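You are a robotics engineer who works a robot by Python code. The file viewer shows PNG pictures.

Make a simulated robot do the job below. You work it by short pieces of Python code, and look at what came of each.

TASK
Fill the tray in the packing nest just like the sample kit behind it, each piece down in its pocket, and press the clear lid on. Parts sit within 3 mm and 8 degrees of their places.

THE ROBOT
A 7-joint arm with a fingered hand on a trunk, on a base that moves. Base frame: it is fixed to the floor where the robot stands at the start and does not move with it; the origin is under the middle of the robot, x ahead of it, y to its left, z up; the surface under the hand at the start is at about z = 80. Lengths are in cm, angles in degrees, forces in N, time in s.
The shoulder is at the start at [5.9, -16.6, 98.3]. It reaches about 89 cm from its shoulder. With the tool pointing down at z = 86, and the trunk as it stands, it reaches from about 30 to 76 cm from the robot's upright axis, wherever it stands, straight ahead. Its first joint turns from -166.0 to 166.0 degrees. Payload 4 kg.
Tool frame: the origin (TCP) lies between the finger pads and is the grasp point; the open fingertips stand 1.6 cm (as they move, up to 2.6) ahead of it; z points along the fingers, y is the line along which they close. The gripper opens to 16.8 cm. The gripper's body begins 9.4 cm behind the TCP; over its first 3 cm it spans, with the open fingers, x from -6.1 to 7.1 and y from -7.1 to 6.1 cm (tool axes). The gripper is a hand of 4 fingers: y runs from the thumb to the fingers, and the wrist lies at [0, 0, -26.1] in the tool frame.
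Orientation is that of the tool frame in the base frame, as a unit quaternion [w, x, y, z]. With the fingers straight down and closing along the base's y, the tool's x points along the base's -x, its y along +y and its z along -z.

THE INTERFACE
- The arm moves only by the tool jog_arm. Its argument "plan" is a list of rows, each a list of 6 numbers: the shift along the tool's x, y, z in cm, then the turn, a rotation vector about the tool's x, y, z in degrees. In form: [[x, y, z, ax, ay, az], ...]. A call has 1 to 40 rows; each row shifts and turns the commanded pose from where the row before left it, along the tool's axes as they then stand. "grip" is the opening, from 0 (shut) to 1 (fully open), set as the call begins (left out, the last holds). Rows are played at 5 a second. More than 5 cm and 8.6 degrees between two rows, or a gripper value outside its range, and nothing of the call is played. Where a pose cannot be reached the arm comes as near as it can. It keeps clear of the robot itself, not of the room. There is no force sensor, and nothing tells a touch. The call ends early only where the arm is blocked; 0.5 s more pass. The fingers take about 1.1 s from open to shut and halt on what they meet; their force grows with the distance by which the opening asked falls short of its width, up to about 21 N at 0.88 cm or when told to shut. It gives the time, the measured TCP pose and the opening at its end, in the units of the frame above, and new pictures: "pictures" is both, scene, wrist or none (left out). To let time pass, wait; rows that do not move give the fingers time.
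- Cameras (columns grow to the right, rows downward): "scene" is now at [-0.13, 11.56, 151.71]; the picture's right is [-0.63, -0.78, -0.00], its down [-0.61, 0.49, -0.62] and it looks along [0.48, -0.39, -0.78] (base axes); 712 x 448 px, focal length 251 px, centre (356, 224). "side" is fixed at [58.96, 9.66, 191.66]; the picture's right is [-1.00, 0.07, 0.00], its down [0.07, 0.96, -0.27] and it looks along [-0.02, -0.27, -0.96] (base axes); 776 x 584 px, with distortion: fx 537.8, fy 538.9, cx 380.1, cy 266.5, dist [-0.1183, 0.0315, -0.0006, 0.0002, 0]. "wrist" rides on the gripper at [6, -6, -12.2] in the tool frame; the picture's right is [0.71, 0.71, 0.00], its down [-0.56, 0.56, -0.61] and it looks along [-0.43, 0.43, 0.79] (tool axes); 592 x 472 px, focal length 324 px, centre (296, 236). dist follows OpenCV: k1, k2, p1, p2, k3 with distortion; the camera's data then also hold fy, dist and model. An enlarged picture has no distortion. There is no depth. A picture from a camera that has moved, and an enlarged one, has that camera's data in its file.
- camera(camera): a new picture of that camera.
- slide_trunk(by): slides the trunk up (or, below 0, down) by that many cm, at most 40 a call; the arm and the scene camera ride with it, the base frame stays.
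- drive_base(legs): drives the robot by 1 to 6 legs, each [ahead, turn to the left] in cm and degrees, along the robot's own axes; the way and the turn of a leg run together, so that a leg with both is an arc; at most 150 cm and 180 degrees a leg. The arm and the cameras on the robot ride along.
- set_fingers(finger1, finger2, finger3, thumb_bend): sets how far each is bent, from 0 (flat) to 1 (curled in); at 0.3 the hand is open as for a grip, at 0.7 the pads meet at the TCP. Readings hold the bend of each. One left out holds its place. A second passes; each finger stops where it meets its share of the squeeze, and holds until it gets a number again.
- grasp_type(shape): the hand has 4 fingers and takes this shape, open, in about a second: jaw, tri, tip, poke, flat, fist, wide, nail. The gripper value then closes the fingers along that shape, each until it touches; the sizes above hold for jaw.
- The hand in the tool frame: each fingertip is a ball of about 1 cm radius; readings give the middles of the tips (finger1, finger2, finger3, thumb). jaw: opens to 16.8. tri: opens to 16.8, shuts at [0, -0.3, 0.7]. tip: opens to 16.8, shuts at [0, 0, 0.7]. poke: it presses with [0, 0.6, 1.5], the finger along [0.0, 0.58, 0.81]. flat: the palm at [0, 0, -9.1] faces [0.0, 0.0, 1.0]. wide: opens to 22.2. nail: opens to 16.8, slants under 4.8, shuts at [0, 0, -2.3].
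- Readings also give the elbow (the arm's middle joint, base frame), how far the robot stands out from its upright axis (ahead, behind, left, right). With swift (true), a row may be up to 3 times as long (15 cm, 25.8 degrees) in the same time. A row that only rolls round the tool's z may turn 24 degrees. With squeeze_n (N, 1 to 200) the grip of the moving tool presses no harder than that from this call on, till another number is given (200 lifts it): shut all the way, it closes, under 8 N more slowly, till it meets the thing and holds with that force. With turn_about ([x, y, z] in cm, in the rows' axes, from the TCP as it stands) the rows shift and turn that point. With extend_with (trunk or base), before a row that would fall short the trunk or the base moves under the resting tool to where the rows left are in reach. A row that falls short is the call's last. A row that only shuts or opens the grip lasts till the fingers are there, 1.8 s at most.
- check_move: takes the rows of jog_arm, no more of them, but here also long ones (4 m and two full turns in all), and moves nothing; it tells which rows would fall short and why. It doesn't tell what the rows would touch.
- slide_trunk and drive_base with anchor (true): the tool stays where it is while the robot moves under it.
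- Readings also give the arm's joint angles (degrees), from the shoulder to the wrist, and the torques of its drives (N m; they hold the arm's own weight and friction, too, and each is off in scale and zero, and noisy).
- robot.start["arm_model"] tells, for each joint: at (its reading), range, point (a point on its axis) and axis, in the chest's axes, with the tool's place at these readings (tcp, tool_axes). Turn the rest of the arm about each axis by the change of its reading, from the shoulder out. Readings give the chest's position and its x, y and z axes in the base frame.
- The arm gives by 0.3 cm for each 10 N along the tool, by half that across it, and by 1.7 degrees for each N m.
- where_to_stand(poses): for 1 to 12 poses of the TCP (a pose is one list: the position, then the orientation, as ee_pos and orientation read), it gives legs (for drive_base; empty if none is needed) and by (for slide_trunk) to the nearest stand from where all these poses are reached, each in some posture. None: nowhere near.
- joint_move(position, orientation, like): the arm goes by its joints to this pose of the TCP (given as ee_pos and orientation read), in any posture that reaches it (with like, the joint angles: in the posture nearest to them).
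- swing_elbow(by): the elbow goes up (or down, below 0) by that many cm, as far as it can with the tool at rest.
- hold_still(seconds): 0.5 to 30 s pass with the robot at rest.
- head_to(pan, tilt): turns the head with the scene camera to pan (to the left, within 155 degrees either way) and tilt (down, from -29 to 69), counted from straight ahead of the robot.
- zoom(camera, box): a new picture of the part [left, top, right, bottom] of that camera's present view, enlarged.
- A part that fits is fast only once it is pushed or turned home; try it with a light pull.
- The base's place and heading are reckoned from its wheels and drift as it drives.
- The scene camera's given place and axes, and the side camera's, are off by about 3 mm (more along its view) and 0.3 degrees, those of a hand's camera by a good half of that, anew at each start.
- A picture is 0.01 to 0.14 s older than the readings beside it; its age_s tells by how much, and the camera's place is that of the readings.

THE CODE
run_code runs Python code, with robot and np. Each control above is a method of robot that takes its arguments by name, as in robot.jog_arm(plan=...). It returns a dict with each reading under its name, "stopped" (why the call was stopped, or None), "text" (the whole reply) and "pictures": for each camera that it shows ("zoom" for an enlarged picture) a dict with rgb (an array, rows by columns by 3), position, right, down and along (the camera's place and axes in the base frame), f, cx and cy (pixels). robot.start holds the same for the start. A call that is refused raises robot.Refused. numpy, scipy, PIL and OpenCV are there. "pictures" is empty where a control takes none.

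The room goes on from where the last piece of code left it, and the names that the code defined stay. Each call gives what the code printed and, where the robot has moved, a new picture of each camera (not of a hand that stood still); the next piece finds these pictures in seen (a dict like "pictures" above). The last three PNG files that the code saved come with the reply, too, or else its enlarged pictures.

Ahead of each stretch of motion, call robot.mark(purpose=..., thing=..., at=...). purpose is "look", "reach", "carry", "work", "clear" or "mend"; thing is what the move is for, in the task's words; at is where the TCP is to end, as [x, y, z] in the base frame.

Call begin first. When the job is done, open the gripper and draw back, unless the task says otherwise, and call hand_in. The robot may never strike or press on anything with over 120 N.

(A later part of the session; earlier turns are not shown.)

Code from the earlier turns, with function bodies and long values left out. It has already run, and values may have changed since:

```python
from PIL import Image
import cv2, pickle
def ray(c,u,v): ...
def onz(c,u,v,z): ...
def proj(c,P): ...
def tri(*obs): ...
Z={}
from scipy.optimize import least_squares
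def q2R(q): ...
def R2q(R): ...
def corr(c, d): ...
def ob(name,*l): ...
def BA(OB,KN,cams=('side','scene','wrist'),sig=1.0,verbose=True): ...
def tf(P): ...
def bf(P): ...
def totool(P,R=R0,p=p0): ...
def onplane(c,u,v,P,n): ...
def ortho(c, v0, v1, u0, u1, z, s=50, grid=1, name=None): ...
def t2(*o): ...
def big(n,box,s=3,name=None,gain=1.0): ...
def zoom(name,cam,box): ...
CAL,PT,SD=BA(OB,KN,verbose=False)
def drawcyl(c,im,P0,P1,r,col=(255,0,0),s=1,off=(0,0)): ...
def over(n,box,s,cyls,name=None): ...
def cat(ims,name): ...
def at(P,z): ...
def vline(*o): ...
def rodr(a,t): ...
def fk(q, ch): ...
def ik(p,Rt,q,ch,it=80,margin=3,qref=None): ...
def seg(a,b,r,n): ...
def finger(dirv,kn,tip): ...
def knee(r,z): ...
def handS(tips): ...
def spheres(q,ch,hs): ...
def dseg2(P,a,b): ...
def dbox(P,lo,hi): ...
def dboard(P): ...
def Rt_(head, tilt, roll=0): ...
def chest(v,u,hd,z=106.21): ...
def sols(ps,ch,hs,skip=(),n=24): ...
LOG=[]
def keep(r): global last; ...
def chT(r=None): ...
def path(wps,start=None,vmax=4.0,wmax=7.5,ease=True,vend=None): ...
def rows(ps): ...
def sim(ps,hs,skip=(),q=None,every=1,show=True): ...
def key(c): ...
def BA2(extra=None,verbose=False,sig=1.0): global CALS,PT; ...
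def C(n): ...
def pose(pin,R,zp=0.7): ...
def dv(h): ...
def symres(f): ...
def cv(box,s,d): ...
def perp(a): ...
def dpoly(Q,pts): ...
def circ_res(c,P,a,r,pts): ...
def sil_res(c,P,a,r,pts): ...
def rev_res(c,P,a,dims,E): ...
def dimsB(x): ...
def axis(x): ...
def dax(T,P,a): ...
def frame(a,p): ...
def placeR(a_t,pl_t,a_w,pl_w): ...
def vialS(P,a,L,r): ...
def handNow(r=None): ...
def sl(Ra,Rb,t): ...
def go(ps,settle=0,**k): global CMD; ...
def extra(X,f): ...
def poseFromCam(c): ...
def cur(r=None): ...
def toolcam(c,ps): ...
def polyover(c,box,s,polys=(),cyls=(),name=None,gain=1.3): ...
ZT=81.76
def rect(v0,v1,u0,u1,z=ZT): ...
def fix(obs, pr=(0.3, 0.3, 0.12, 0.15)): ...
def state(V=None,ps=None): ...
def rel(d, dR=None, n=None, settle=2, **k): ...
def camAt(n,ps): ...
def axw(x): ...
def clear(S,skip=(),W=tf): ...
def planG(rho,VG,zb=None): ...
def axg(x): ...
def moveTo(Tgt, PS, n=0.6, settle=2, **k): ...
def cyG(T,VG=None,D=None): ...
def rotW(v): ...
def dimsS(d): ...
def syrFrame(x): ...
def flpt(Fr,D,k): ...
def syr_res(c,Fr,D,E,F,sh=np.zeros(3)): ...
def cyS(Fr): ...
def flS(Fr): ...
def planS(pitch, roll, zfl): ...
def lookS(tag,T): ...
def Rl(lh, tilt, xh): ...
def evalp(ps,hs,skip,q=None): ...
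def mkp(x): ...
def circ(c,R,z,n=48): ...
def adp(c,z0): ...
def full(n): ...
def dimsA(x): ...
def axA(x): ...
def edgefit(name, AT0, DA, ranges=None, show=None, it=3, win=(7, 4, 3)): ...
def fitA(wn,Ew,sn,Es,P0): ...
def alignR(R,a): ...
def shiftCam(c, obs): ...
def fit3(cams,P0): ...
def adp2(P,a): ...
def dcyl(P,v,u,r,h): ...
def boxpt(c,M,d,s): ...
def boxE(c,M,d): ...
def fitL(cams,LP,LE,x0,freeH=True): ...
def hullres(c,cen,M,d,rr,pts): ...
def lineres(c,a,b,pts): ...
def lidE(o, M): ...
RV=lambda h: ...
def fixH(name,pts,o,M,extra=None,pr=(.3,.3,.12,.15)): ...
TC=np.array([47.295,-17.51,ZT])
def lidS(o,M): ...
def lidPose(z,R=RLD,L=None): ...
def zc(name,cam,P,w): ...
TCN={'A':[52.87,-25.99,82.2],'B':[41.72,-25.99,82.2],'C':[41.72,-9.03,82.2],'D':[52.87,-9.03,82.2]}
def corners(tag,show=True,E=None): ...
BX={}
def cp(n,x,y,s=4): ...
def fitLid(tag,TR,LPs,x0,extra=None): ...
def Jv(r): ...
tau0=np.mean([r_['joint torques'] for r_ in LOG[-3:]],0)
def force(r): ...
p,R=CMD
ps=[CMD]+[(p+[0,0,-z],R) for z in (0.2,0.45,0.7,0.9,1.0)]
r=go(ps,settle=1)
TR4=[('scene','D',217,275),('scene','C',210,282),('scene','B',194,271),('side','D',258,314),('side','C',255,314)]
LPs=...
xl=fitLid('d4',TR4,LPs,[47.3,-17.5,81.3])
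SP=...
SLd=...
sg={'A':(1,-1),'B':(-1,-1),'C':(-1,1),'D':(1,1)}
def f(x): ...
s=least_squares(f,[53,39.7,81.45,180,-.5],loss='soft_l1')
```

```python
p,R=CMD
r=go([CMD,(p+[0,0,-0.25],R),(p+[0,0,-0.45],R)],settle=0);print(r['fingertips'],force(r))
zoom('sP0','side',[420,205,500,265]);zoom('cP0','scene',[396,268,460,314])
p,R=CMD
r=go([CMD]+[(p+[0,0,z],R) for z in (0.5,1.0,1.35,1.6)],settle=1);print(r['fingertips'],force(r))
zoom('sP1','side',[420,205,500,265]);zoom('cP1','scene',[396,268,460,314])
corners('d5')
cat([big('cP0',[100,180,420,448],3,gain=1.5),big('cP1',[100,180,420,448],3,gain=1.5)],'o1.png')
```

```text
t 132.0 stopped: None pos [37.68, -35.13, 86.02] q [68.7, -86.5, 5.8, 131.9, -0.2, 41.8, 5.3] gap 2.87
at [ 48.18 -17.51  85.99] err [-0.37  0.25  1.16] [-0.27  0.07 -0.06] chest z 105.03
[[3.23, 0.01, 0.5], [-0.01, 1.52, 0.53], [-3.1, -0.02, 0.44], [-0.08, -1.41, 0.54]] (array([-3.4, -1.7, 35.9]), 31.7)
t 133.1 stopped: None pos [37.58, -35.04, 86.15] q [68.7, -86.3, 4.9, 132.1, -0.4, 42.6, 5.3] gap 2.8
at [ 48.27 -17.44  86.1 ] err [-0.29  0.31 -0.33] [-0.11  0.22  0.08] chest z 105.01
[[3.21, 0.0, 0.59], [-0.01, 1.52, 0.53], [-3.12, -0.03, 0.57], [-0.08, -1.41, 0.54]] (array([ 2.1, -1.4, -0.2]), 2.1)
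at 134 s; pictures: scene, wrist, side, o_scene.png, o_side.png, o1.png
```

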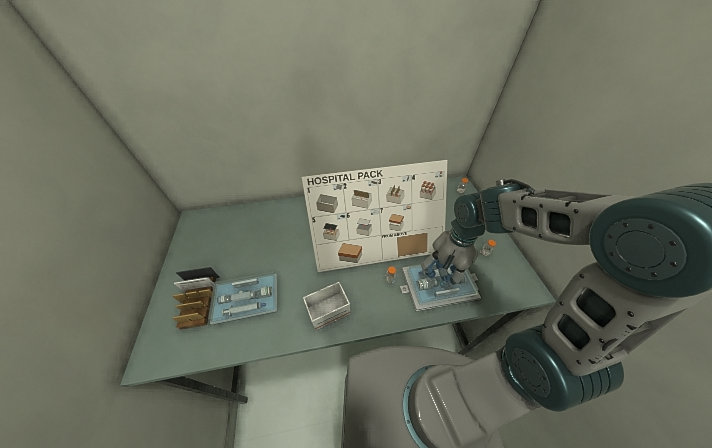

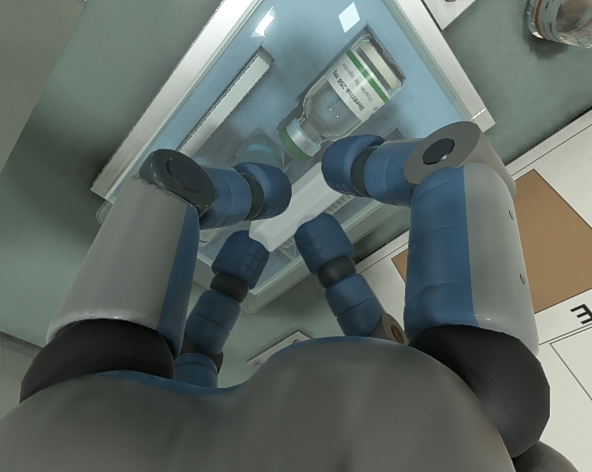

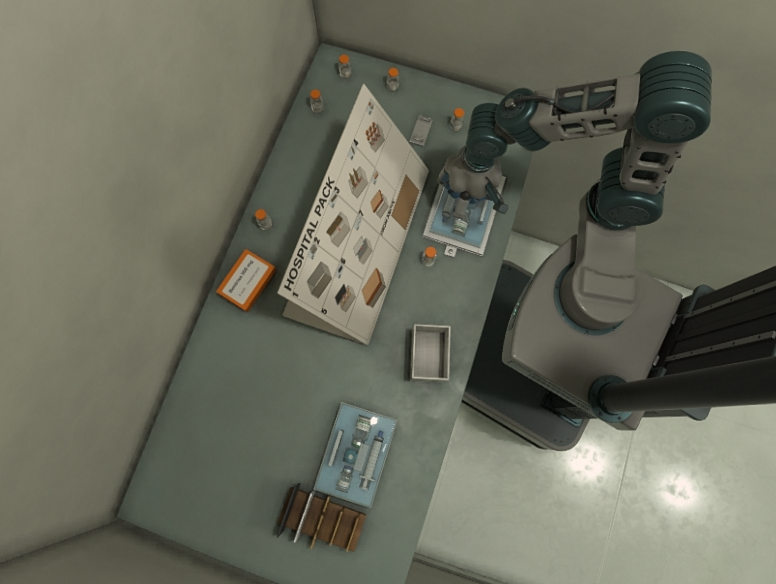

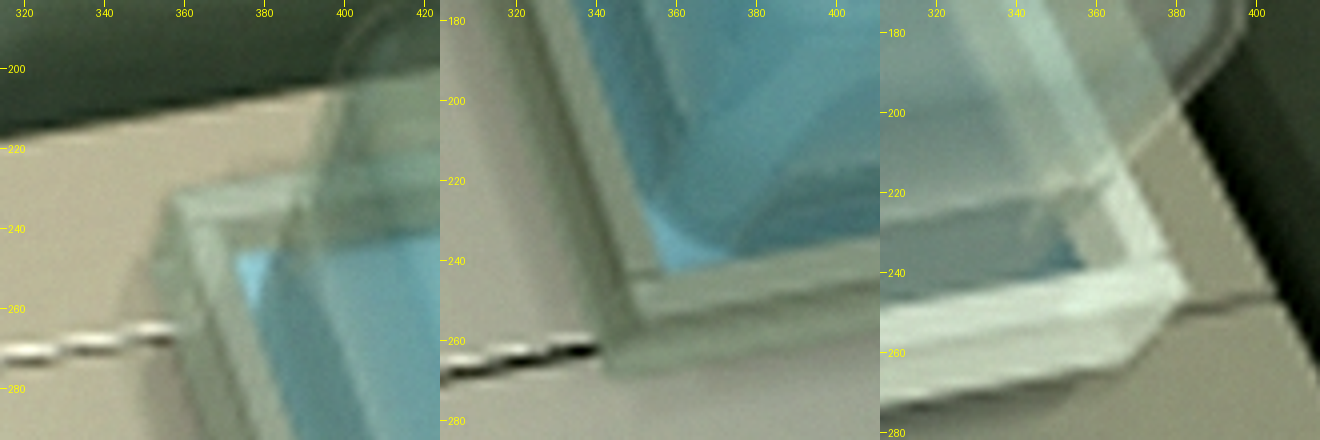

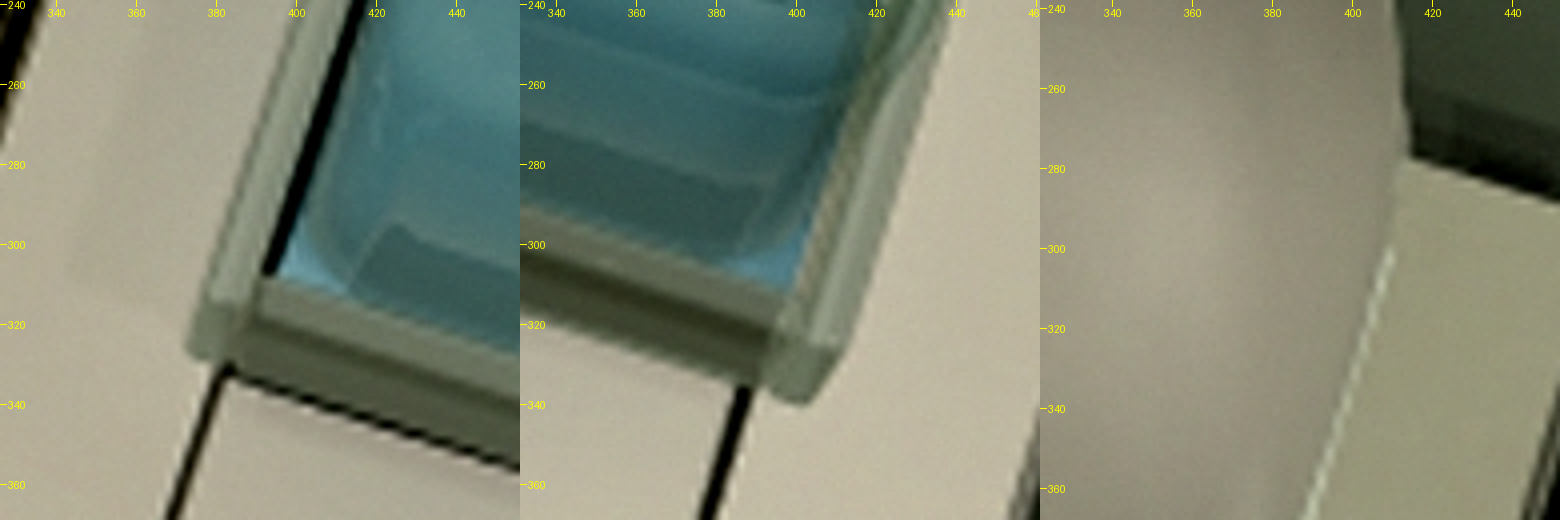

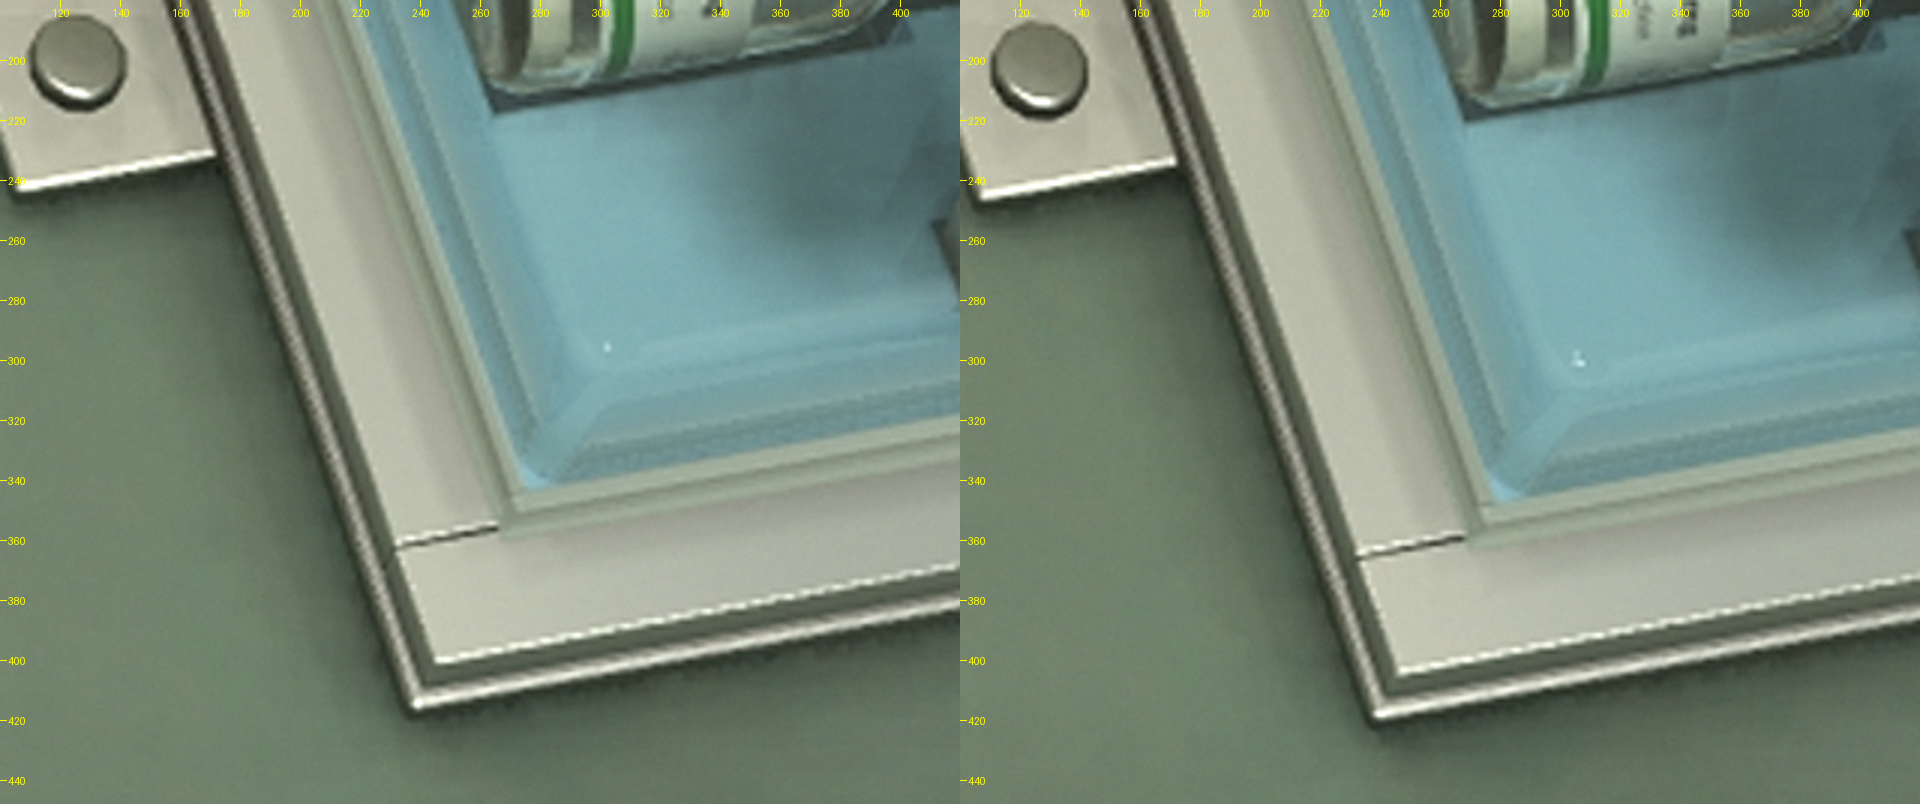

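```python
def match(n0,n1,P,w=16,srch=14):
    u,v=proj(C(n0),bf(P))[0].round().astype(int)
    g=lambda n:cv2.resize(cv2.cvtColor(Z[n]['rgb'],cv2.COLOR_RGB2GRAY),None,fx=4,fy=4,interpolation=cv2.INTER_CUBIC)
    a,b=g(n0),g(n1);T=a[(v-w)*4:(v+w)*4,(u-w)*4:(u+w)*4];S=b[(v-w-srch)*4:(v+w+srch)*4,(u-w-srch)*4:(u+w+srch)*4]
    m=cv2.matchTemplate(S,T,cv2.TM_CCOEFF_NORMED);y,x=np.unravel_index(m.argmax(),m.shape);return np.array([u,v]),np.array([x,y])/4-srch,round(float(m.max()),2)
pts={'bolt':tf(PT['bolt2']),'syr tip pocket':[50.65,-11.75,ZT],'green label':[46.97,-11.5,83.6],'leaflet end':[43.18,-14,83.6]}
res={}
for k,P in pts.items():
    try:
        a=match('sP0','sP1',P);b=match('cP0','cP1',P);res[k]=(a,b);print(k,a[1:],b[1:])
    except Exception as e: print(k,'out of view')
for k in list(res)[1:]:
    (ua,da,_),(ub,db,_)=res[k];oa=res['bolt'][0][1];ob_=res['bolt'][1][1]
    X0=tri((C('sP0'),*ua),(C('cP0'),*ub))[0];X1=tri((C('sP0'),*(ua+da-oa)),(C('cP0'),*(ub+db-ob_)))[0];print(k,tf(X1-X0))
cat([big('sP0',[0,0,500,450],2,gain=1.4),big('sP1',[0,0,500,450],2,gain=1.4)],'o1.png')
```

```text
bolt (array([0., 0.]), 1.0) (array([0.75, 2.75]), 0.98)
syr tip pocket (array([ 3.5 , -4.25]), 0.99) (array([4.25, 0.5 ]), 0.99)
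green label (array([10.75, -1.75]), 0.95) (array([5.  , 3.75]), 0.96)
leaflet end (array([ 4. , -2.5]), 0.99) (array([4.5 , 4.75]), 0.98)
syr tip pocket [-0.04 -0.05  0.2 ]
green label [-0.2   0.01  0.33]
leaflet end [-0.07 -0.09 -0.02]
at 134 s; pictures: o1.png
```

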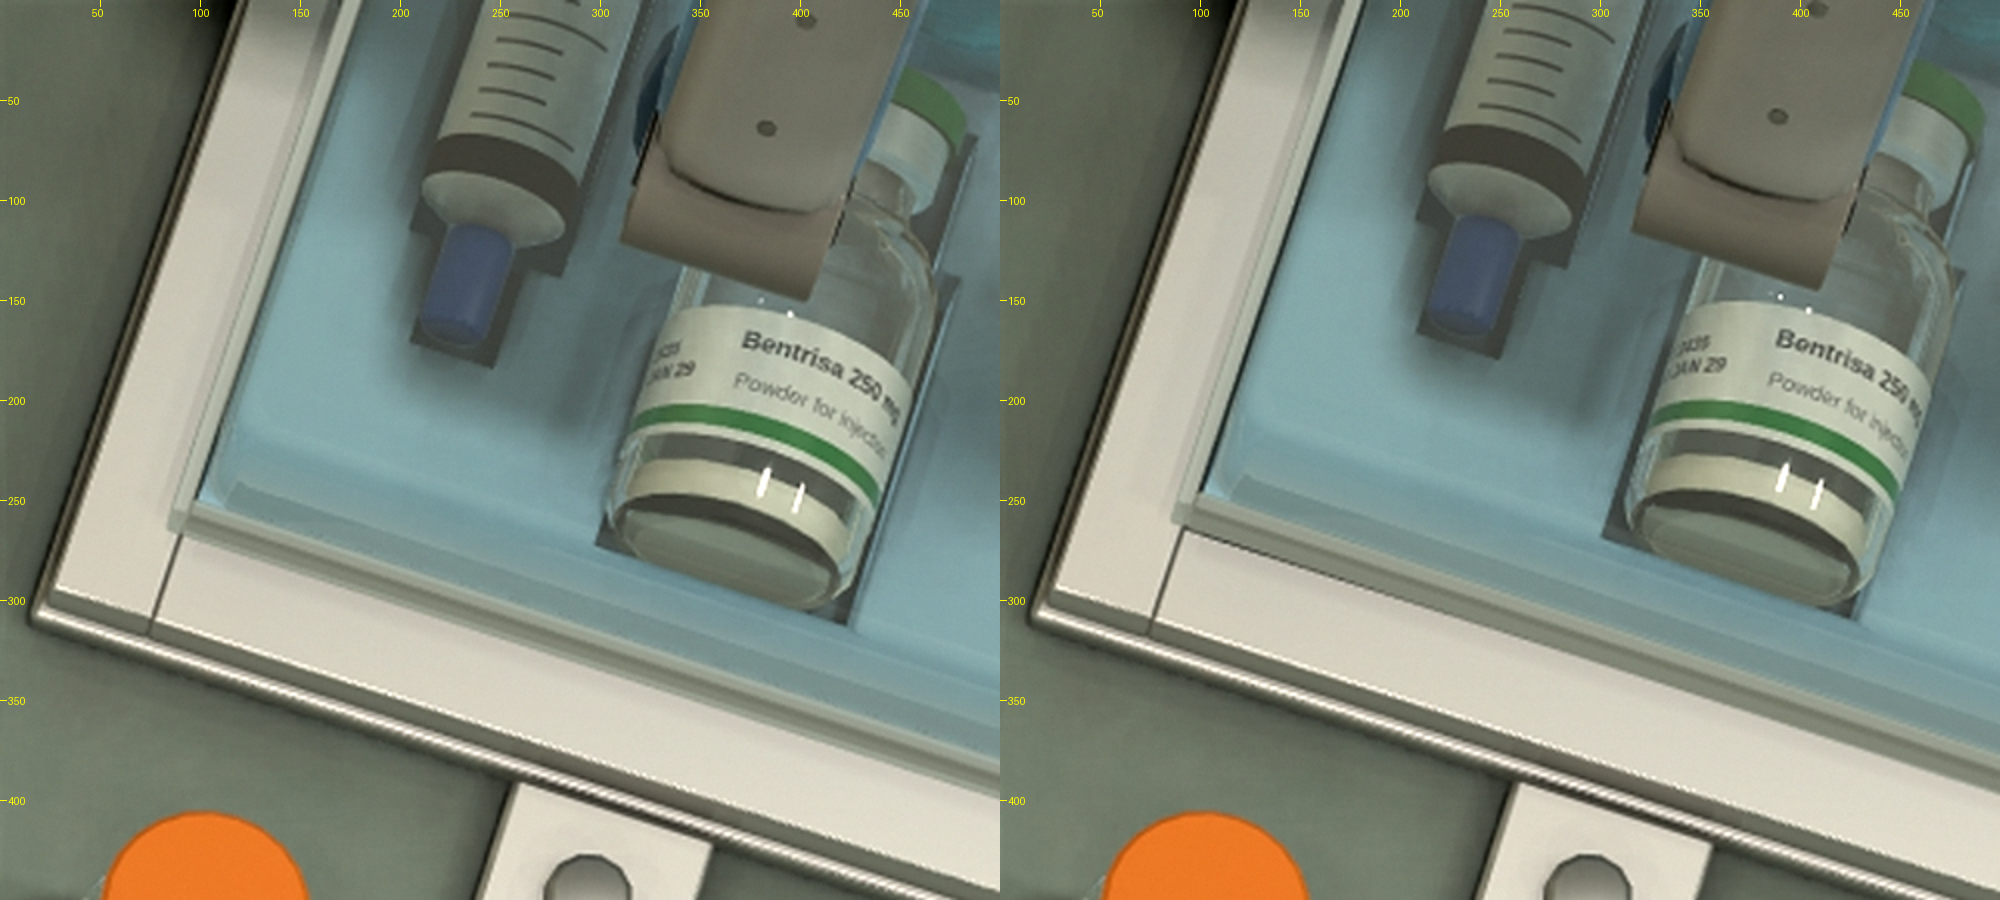

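```python
p,R=CMD
END=np.array([47.5,-23,99.])
robot.mark(purpose='clear',thing='lid',at=[float(v) for v in bf(END)])
r=go([CMD,(p+[0,0,-0.25],R),(p+[0,0,-0.42],R)],settle=0);print(force(r))
r=keep(robot.jog_arm(plan=[[0.]*6],grip=0.42));print(r['fingertips'])
p,R=CMD
ps=path([(p+[0,0,3.5],R),(END,R)],start=CMD,vmax=3.5)
res,q=evalp(ps,handS([(6,.7)]*4),('lid','lidh'));print(min(r_[1] for r_ in res),min(r_[2] for r_ in res[2:]))
r=go(ps,settle=0,grip=0.6)
zoom('sF','side',[405,150,535,265]);zoom('cF','scene',[388,250,496,318])
big('sF',full('sF'),2,'o1.png',gain=1.2);big('cF',full('cF'),2,'o2.png',gain=1.2)
```

```text
t 134.1 stopped: None pos [37.72, -35.13, 86.02] q [68.5, -86.2, 5.3, 132.1, -0.3, 42.3, 5.3] gap 2.8
at [ 48.29 -17.5   86.07] err [-0.26  0.26  0.06] [-0.26  0.2   0.09] chest z 105.04
(array([ 0.1, -0.6,  6.8]), 6.8)
t 135.6 stopped: None pos [37.72, -35.14, 86.04] q [68.2, -86.3, 5.3, 132.0, 0.1, 42.6, 5.6] gap 7.91
[[5.12, -0.03, 0.66], [0.04, 4.88, 0.62], [-5.75, -0.03, 0.74], [-0.05, -4.49, 0.63]]
(14.33, 'nubIn') (5.2, 'leafIn')
t 137.4 stopped: None pos [34.56, -39.54, 99.09] q [69.3, -75.6, -9.6, 120.8, -1.2, 68.6, -5.2] gap 10.02
at [ 47.21 -22.8   98.98] err [-0.29  0.2  -0.02] [-0.05  0.39 -0.02] chest z 105.52
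at 137 s; pictures: scene, wrist, side, o1.png, o2.png
```

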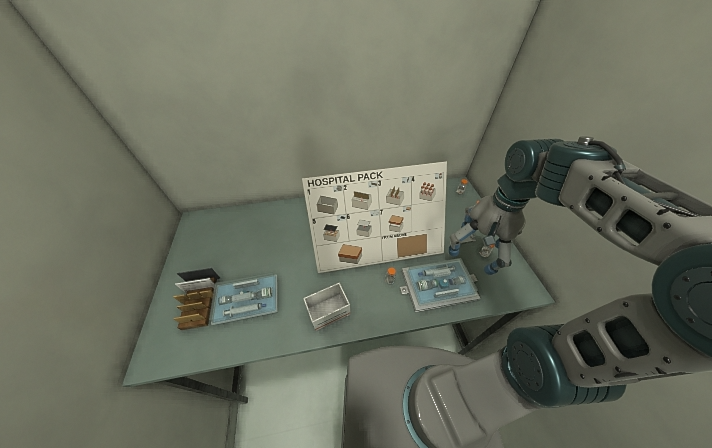

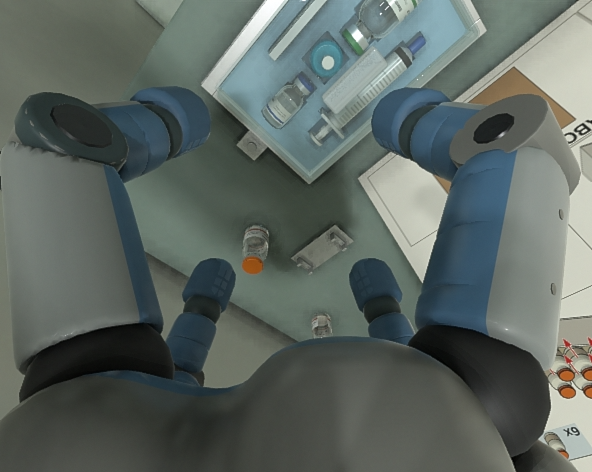

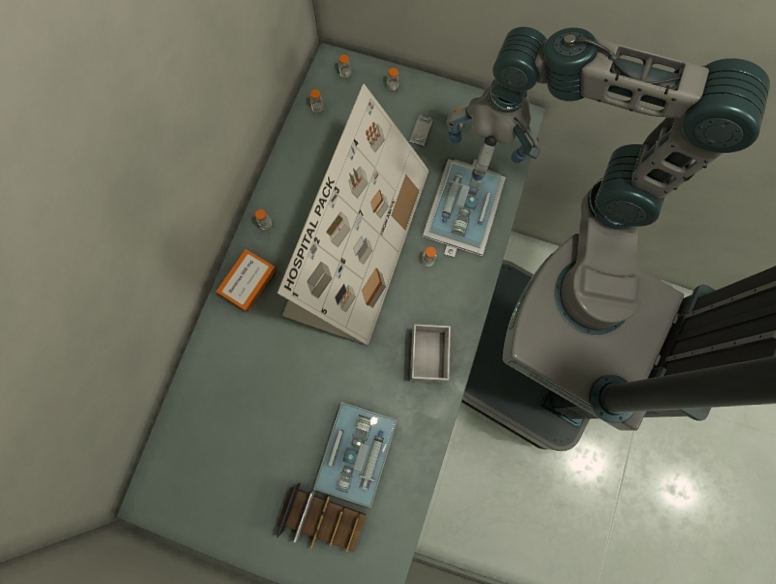

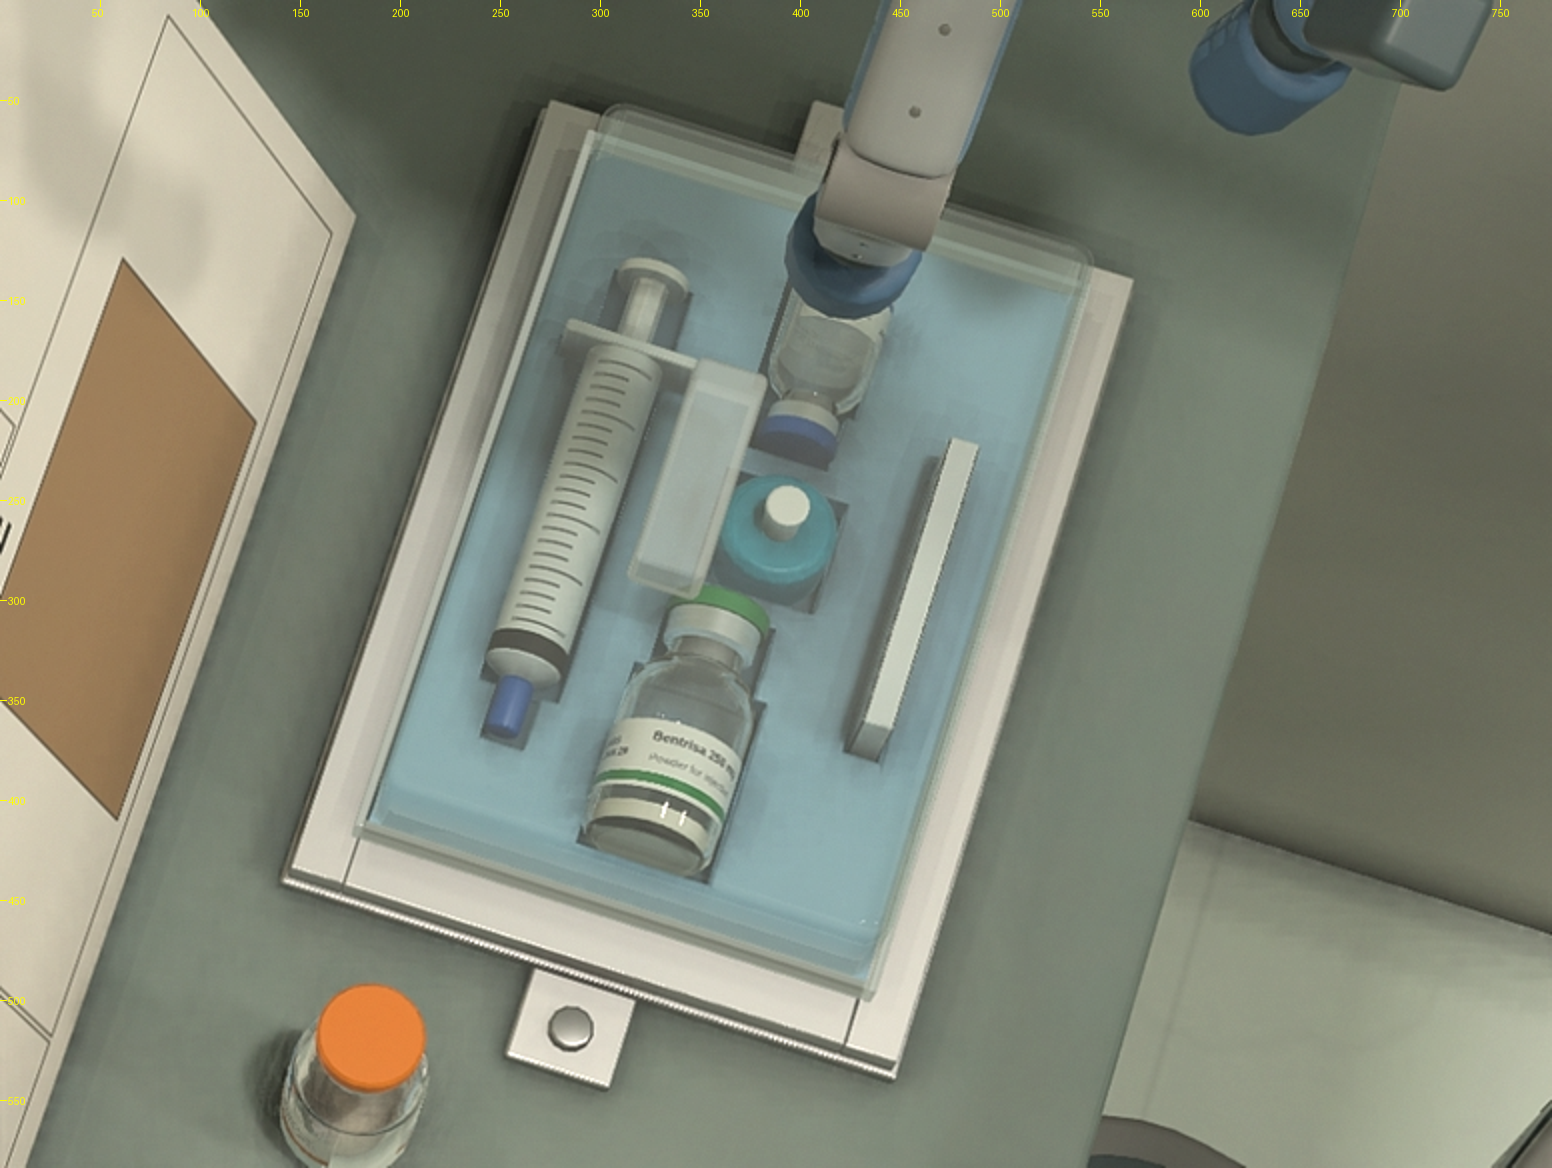

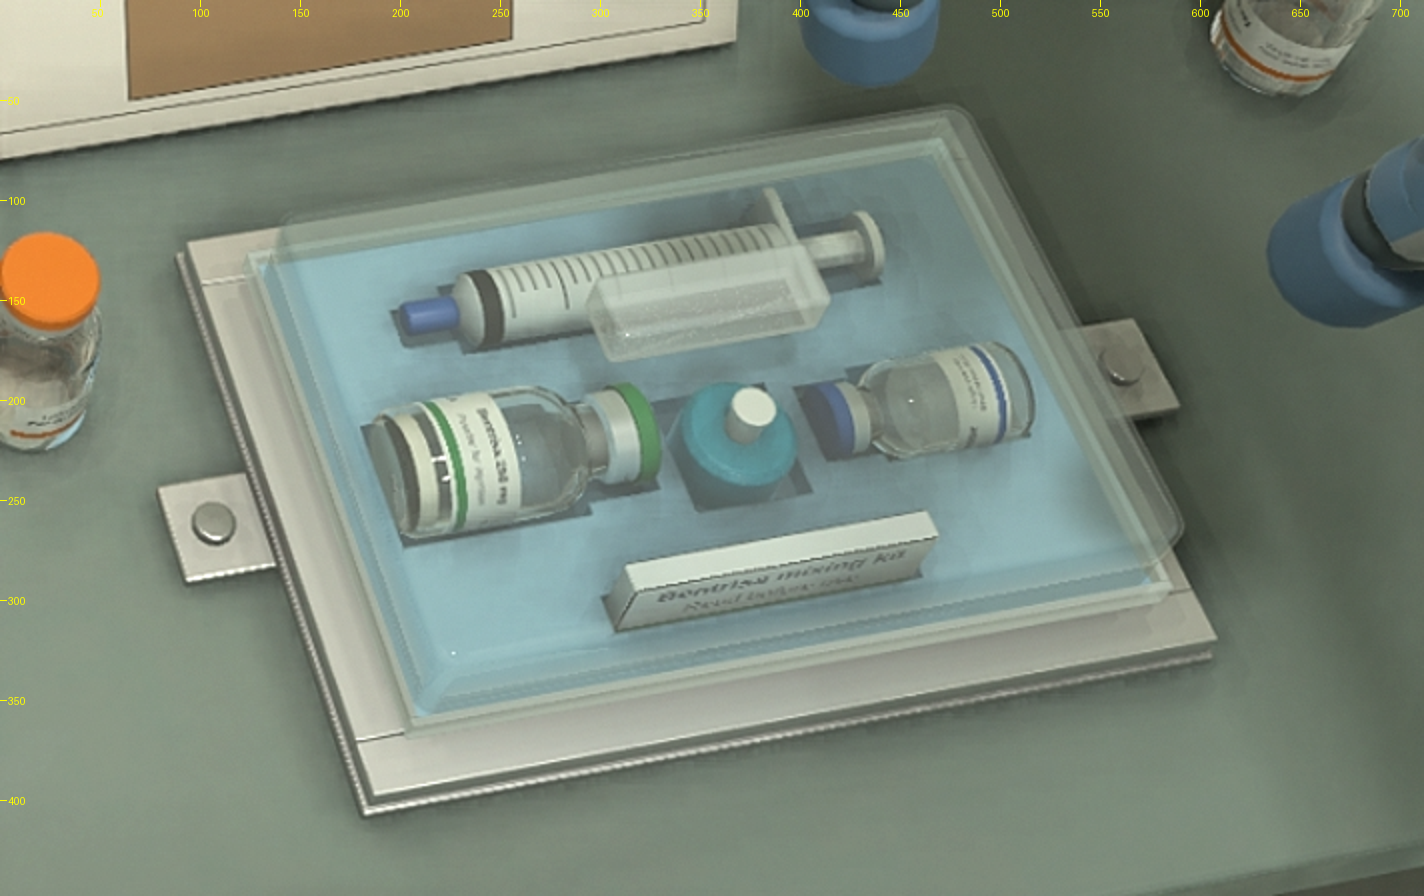

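```python
LF=boxE(np.array([47.27,-17.58,81.31+.36]),np.eye(3),[11.7,17.47,.72])
def corners2(tag,E):
    for cam in('scene','side'):
        row=[]
        for k in 'ADCB':
            n=f'{tag}_{cam}_{k}';zc(n,cam,TCN[k],40);c=dict(C(n));sh=(2,2.5) if cam=='scene' else (2.2,4.3);c['cx']+=sh[0];c['cy']+=sh[1]
            u,v=proj(c,bf(TCN[k]))[0];w=55;row.append(polyover(c,[int(u-w),int(v-w),int(u+w),int(v+w)],4,E,gain=1.8))
        yield row
rw=list(corners2('f',LF));im=Image.new('RGB',(1760,880))
for j,row in enumerate(rw):
    for i,a in enumerate(row): im.paste(a,(440*i,440*j))
im.save('o1.png')
now=robot.camera(camera='side')['pictures']['side']['rgb']
cat([Image.fromarray(robot.start['pictures']['side']['rgb']),Image.fromarray(now)],'o2.png')
zoom('wF','wrist',[225,0,445,176]);big('wF',full('wF'),2,'o3.png',gain=1.2)
```

```text
at 137 s; pictures: o1.png, o2.png, o3.png
```

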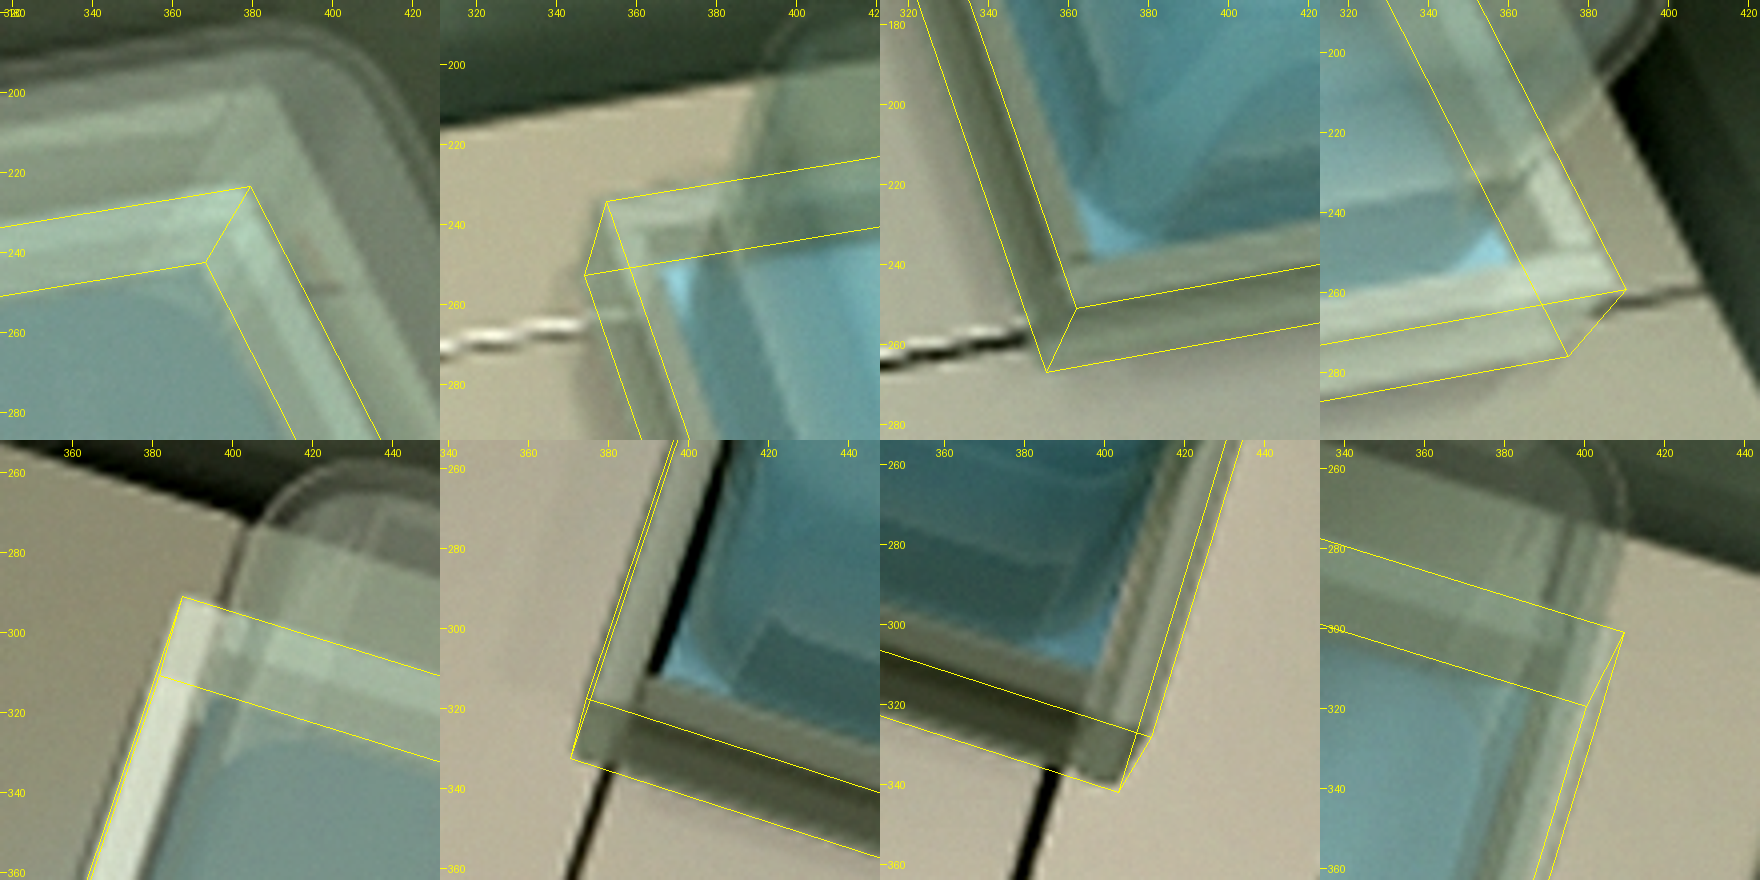

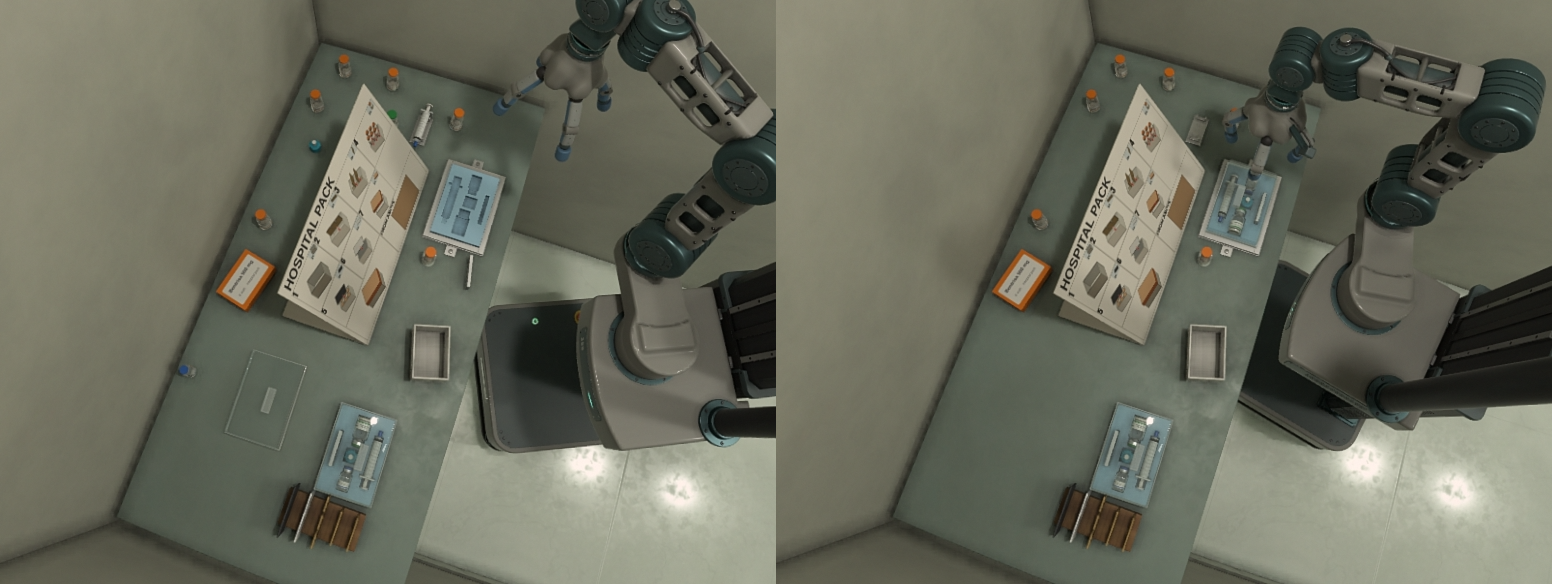

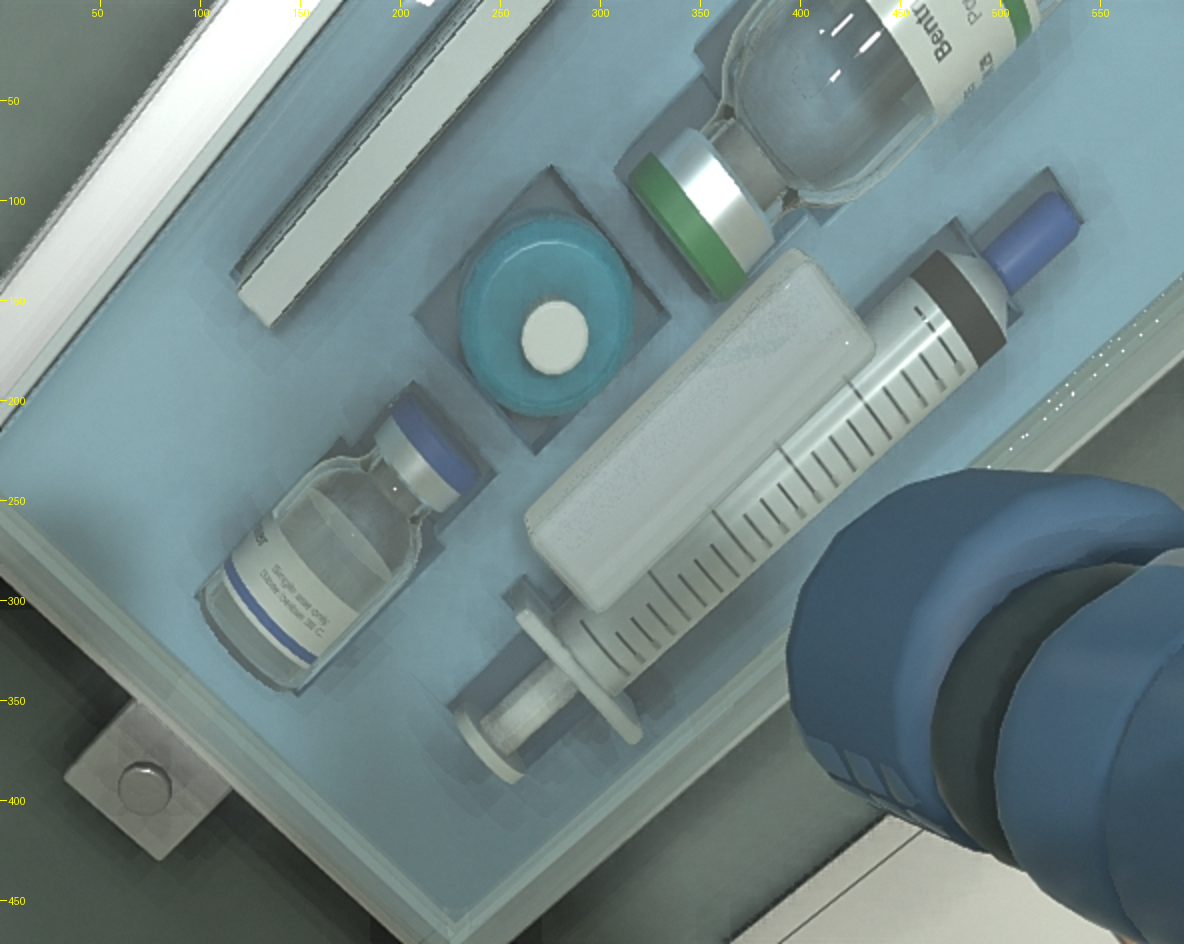

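Request:
hand_in()

```text
Handed in.
```

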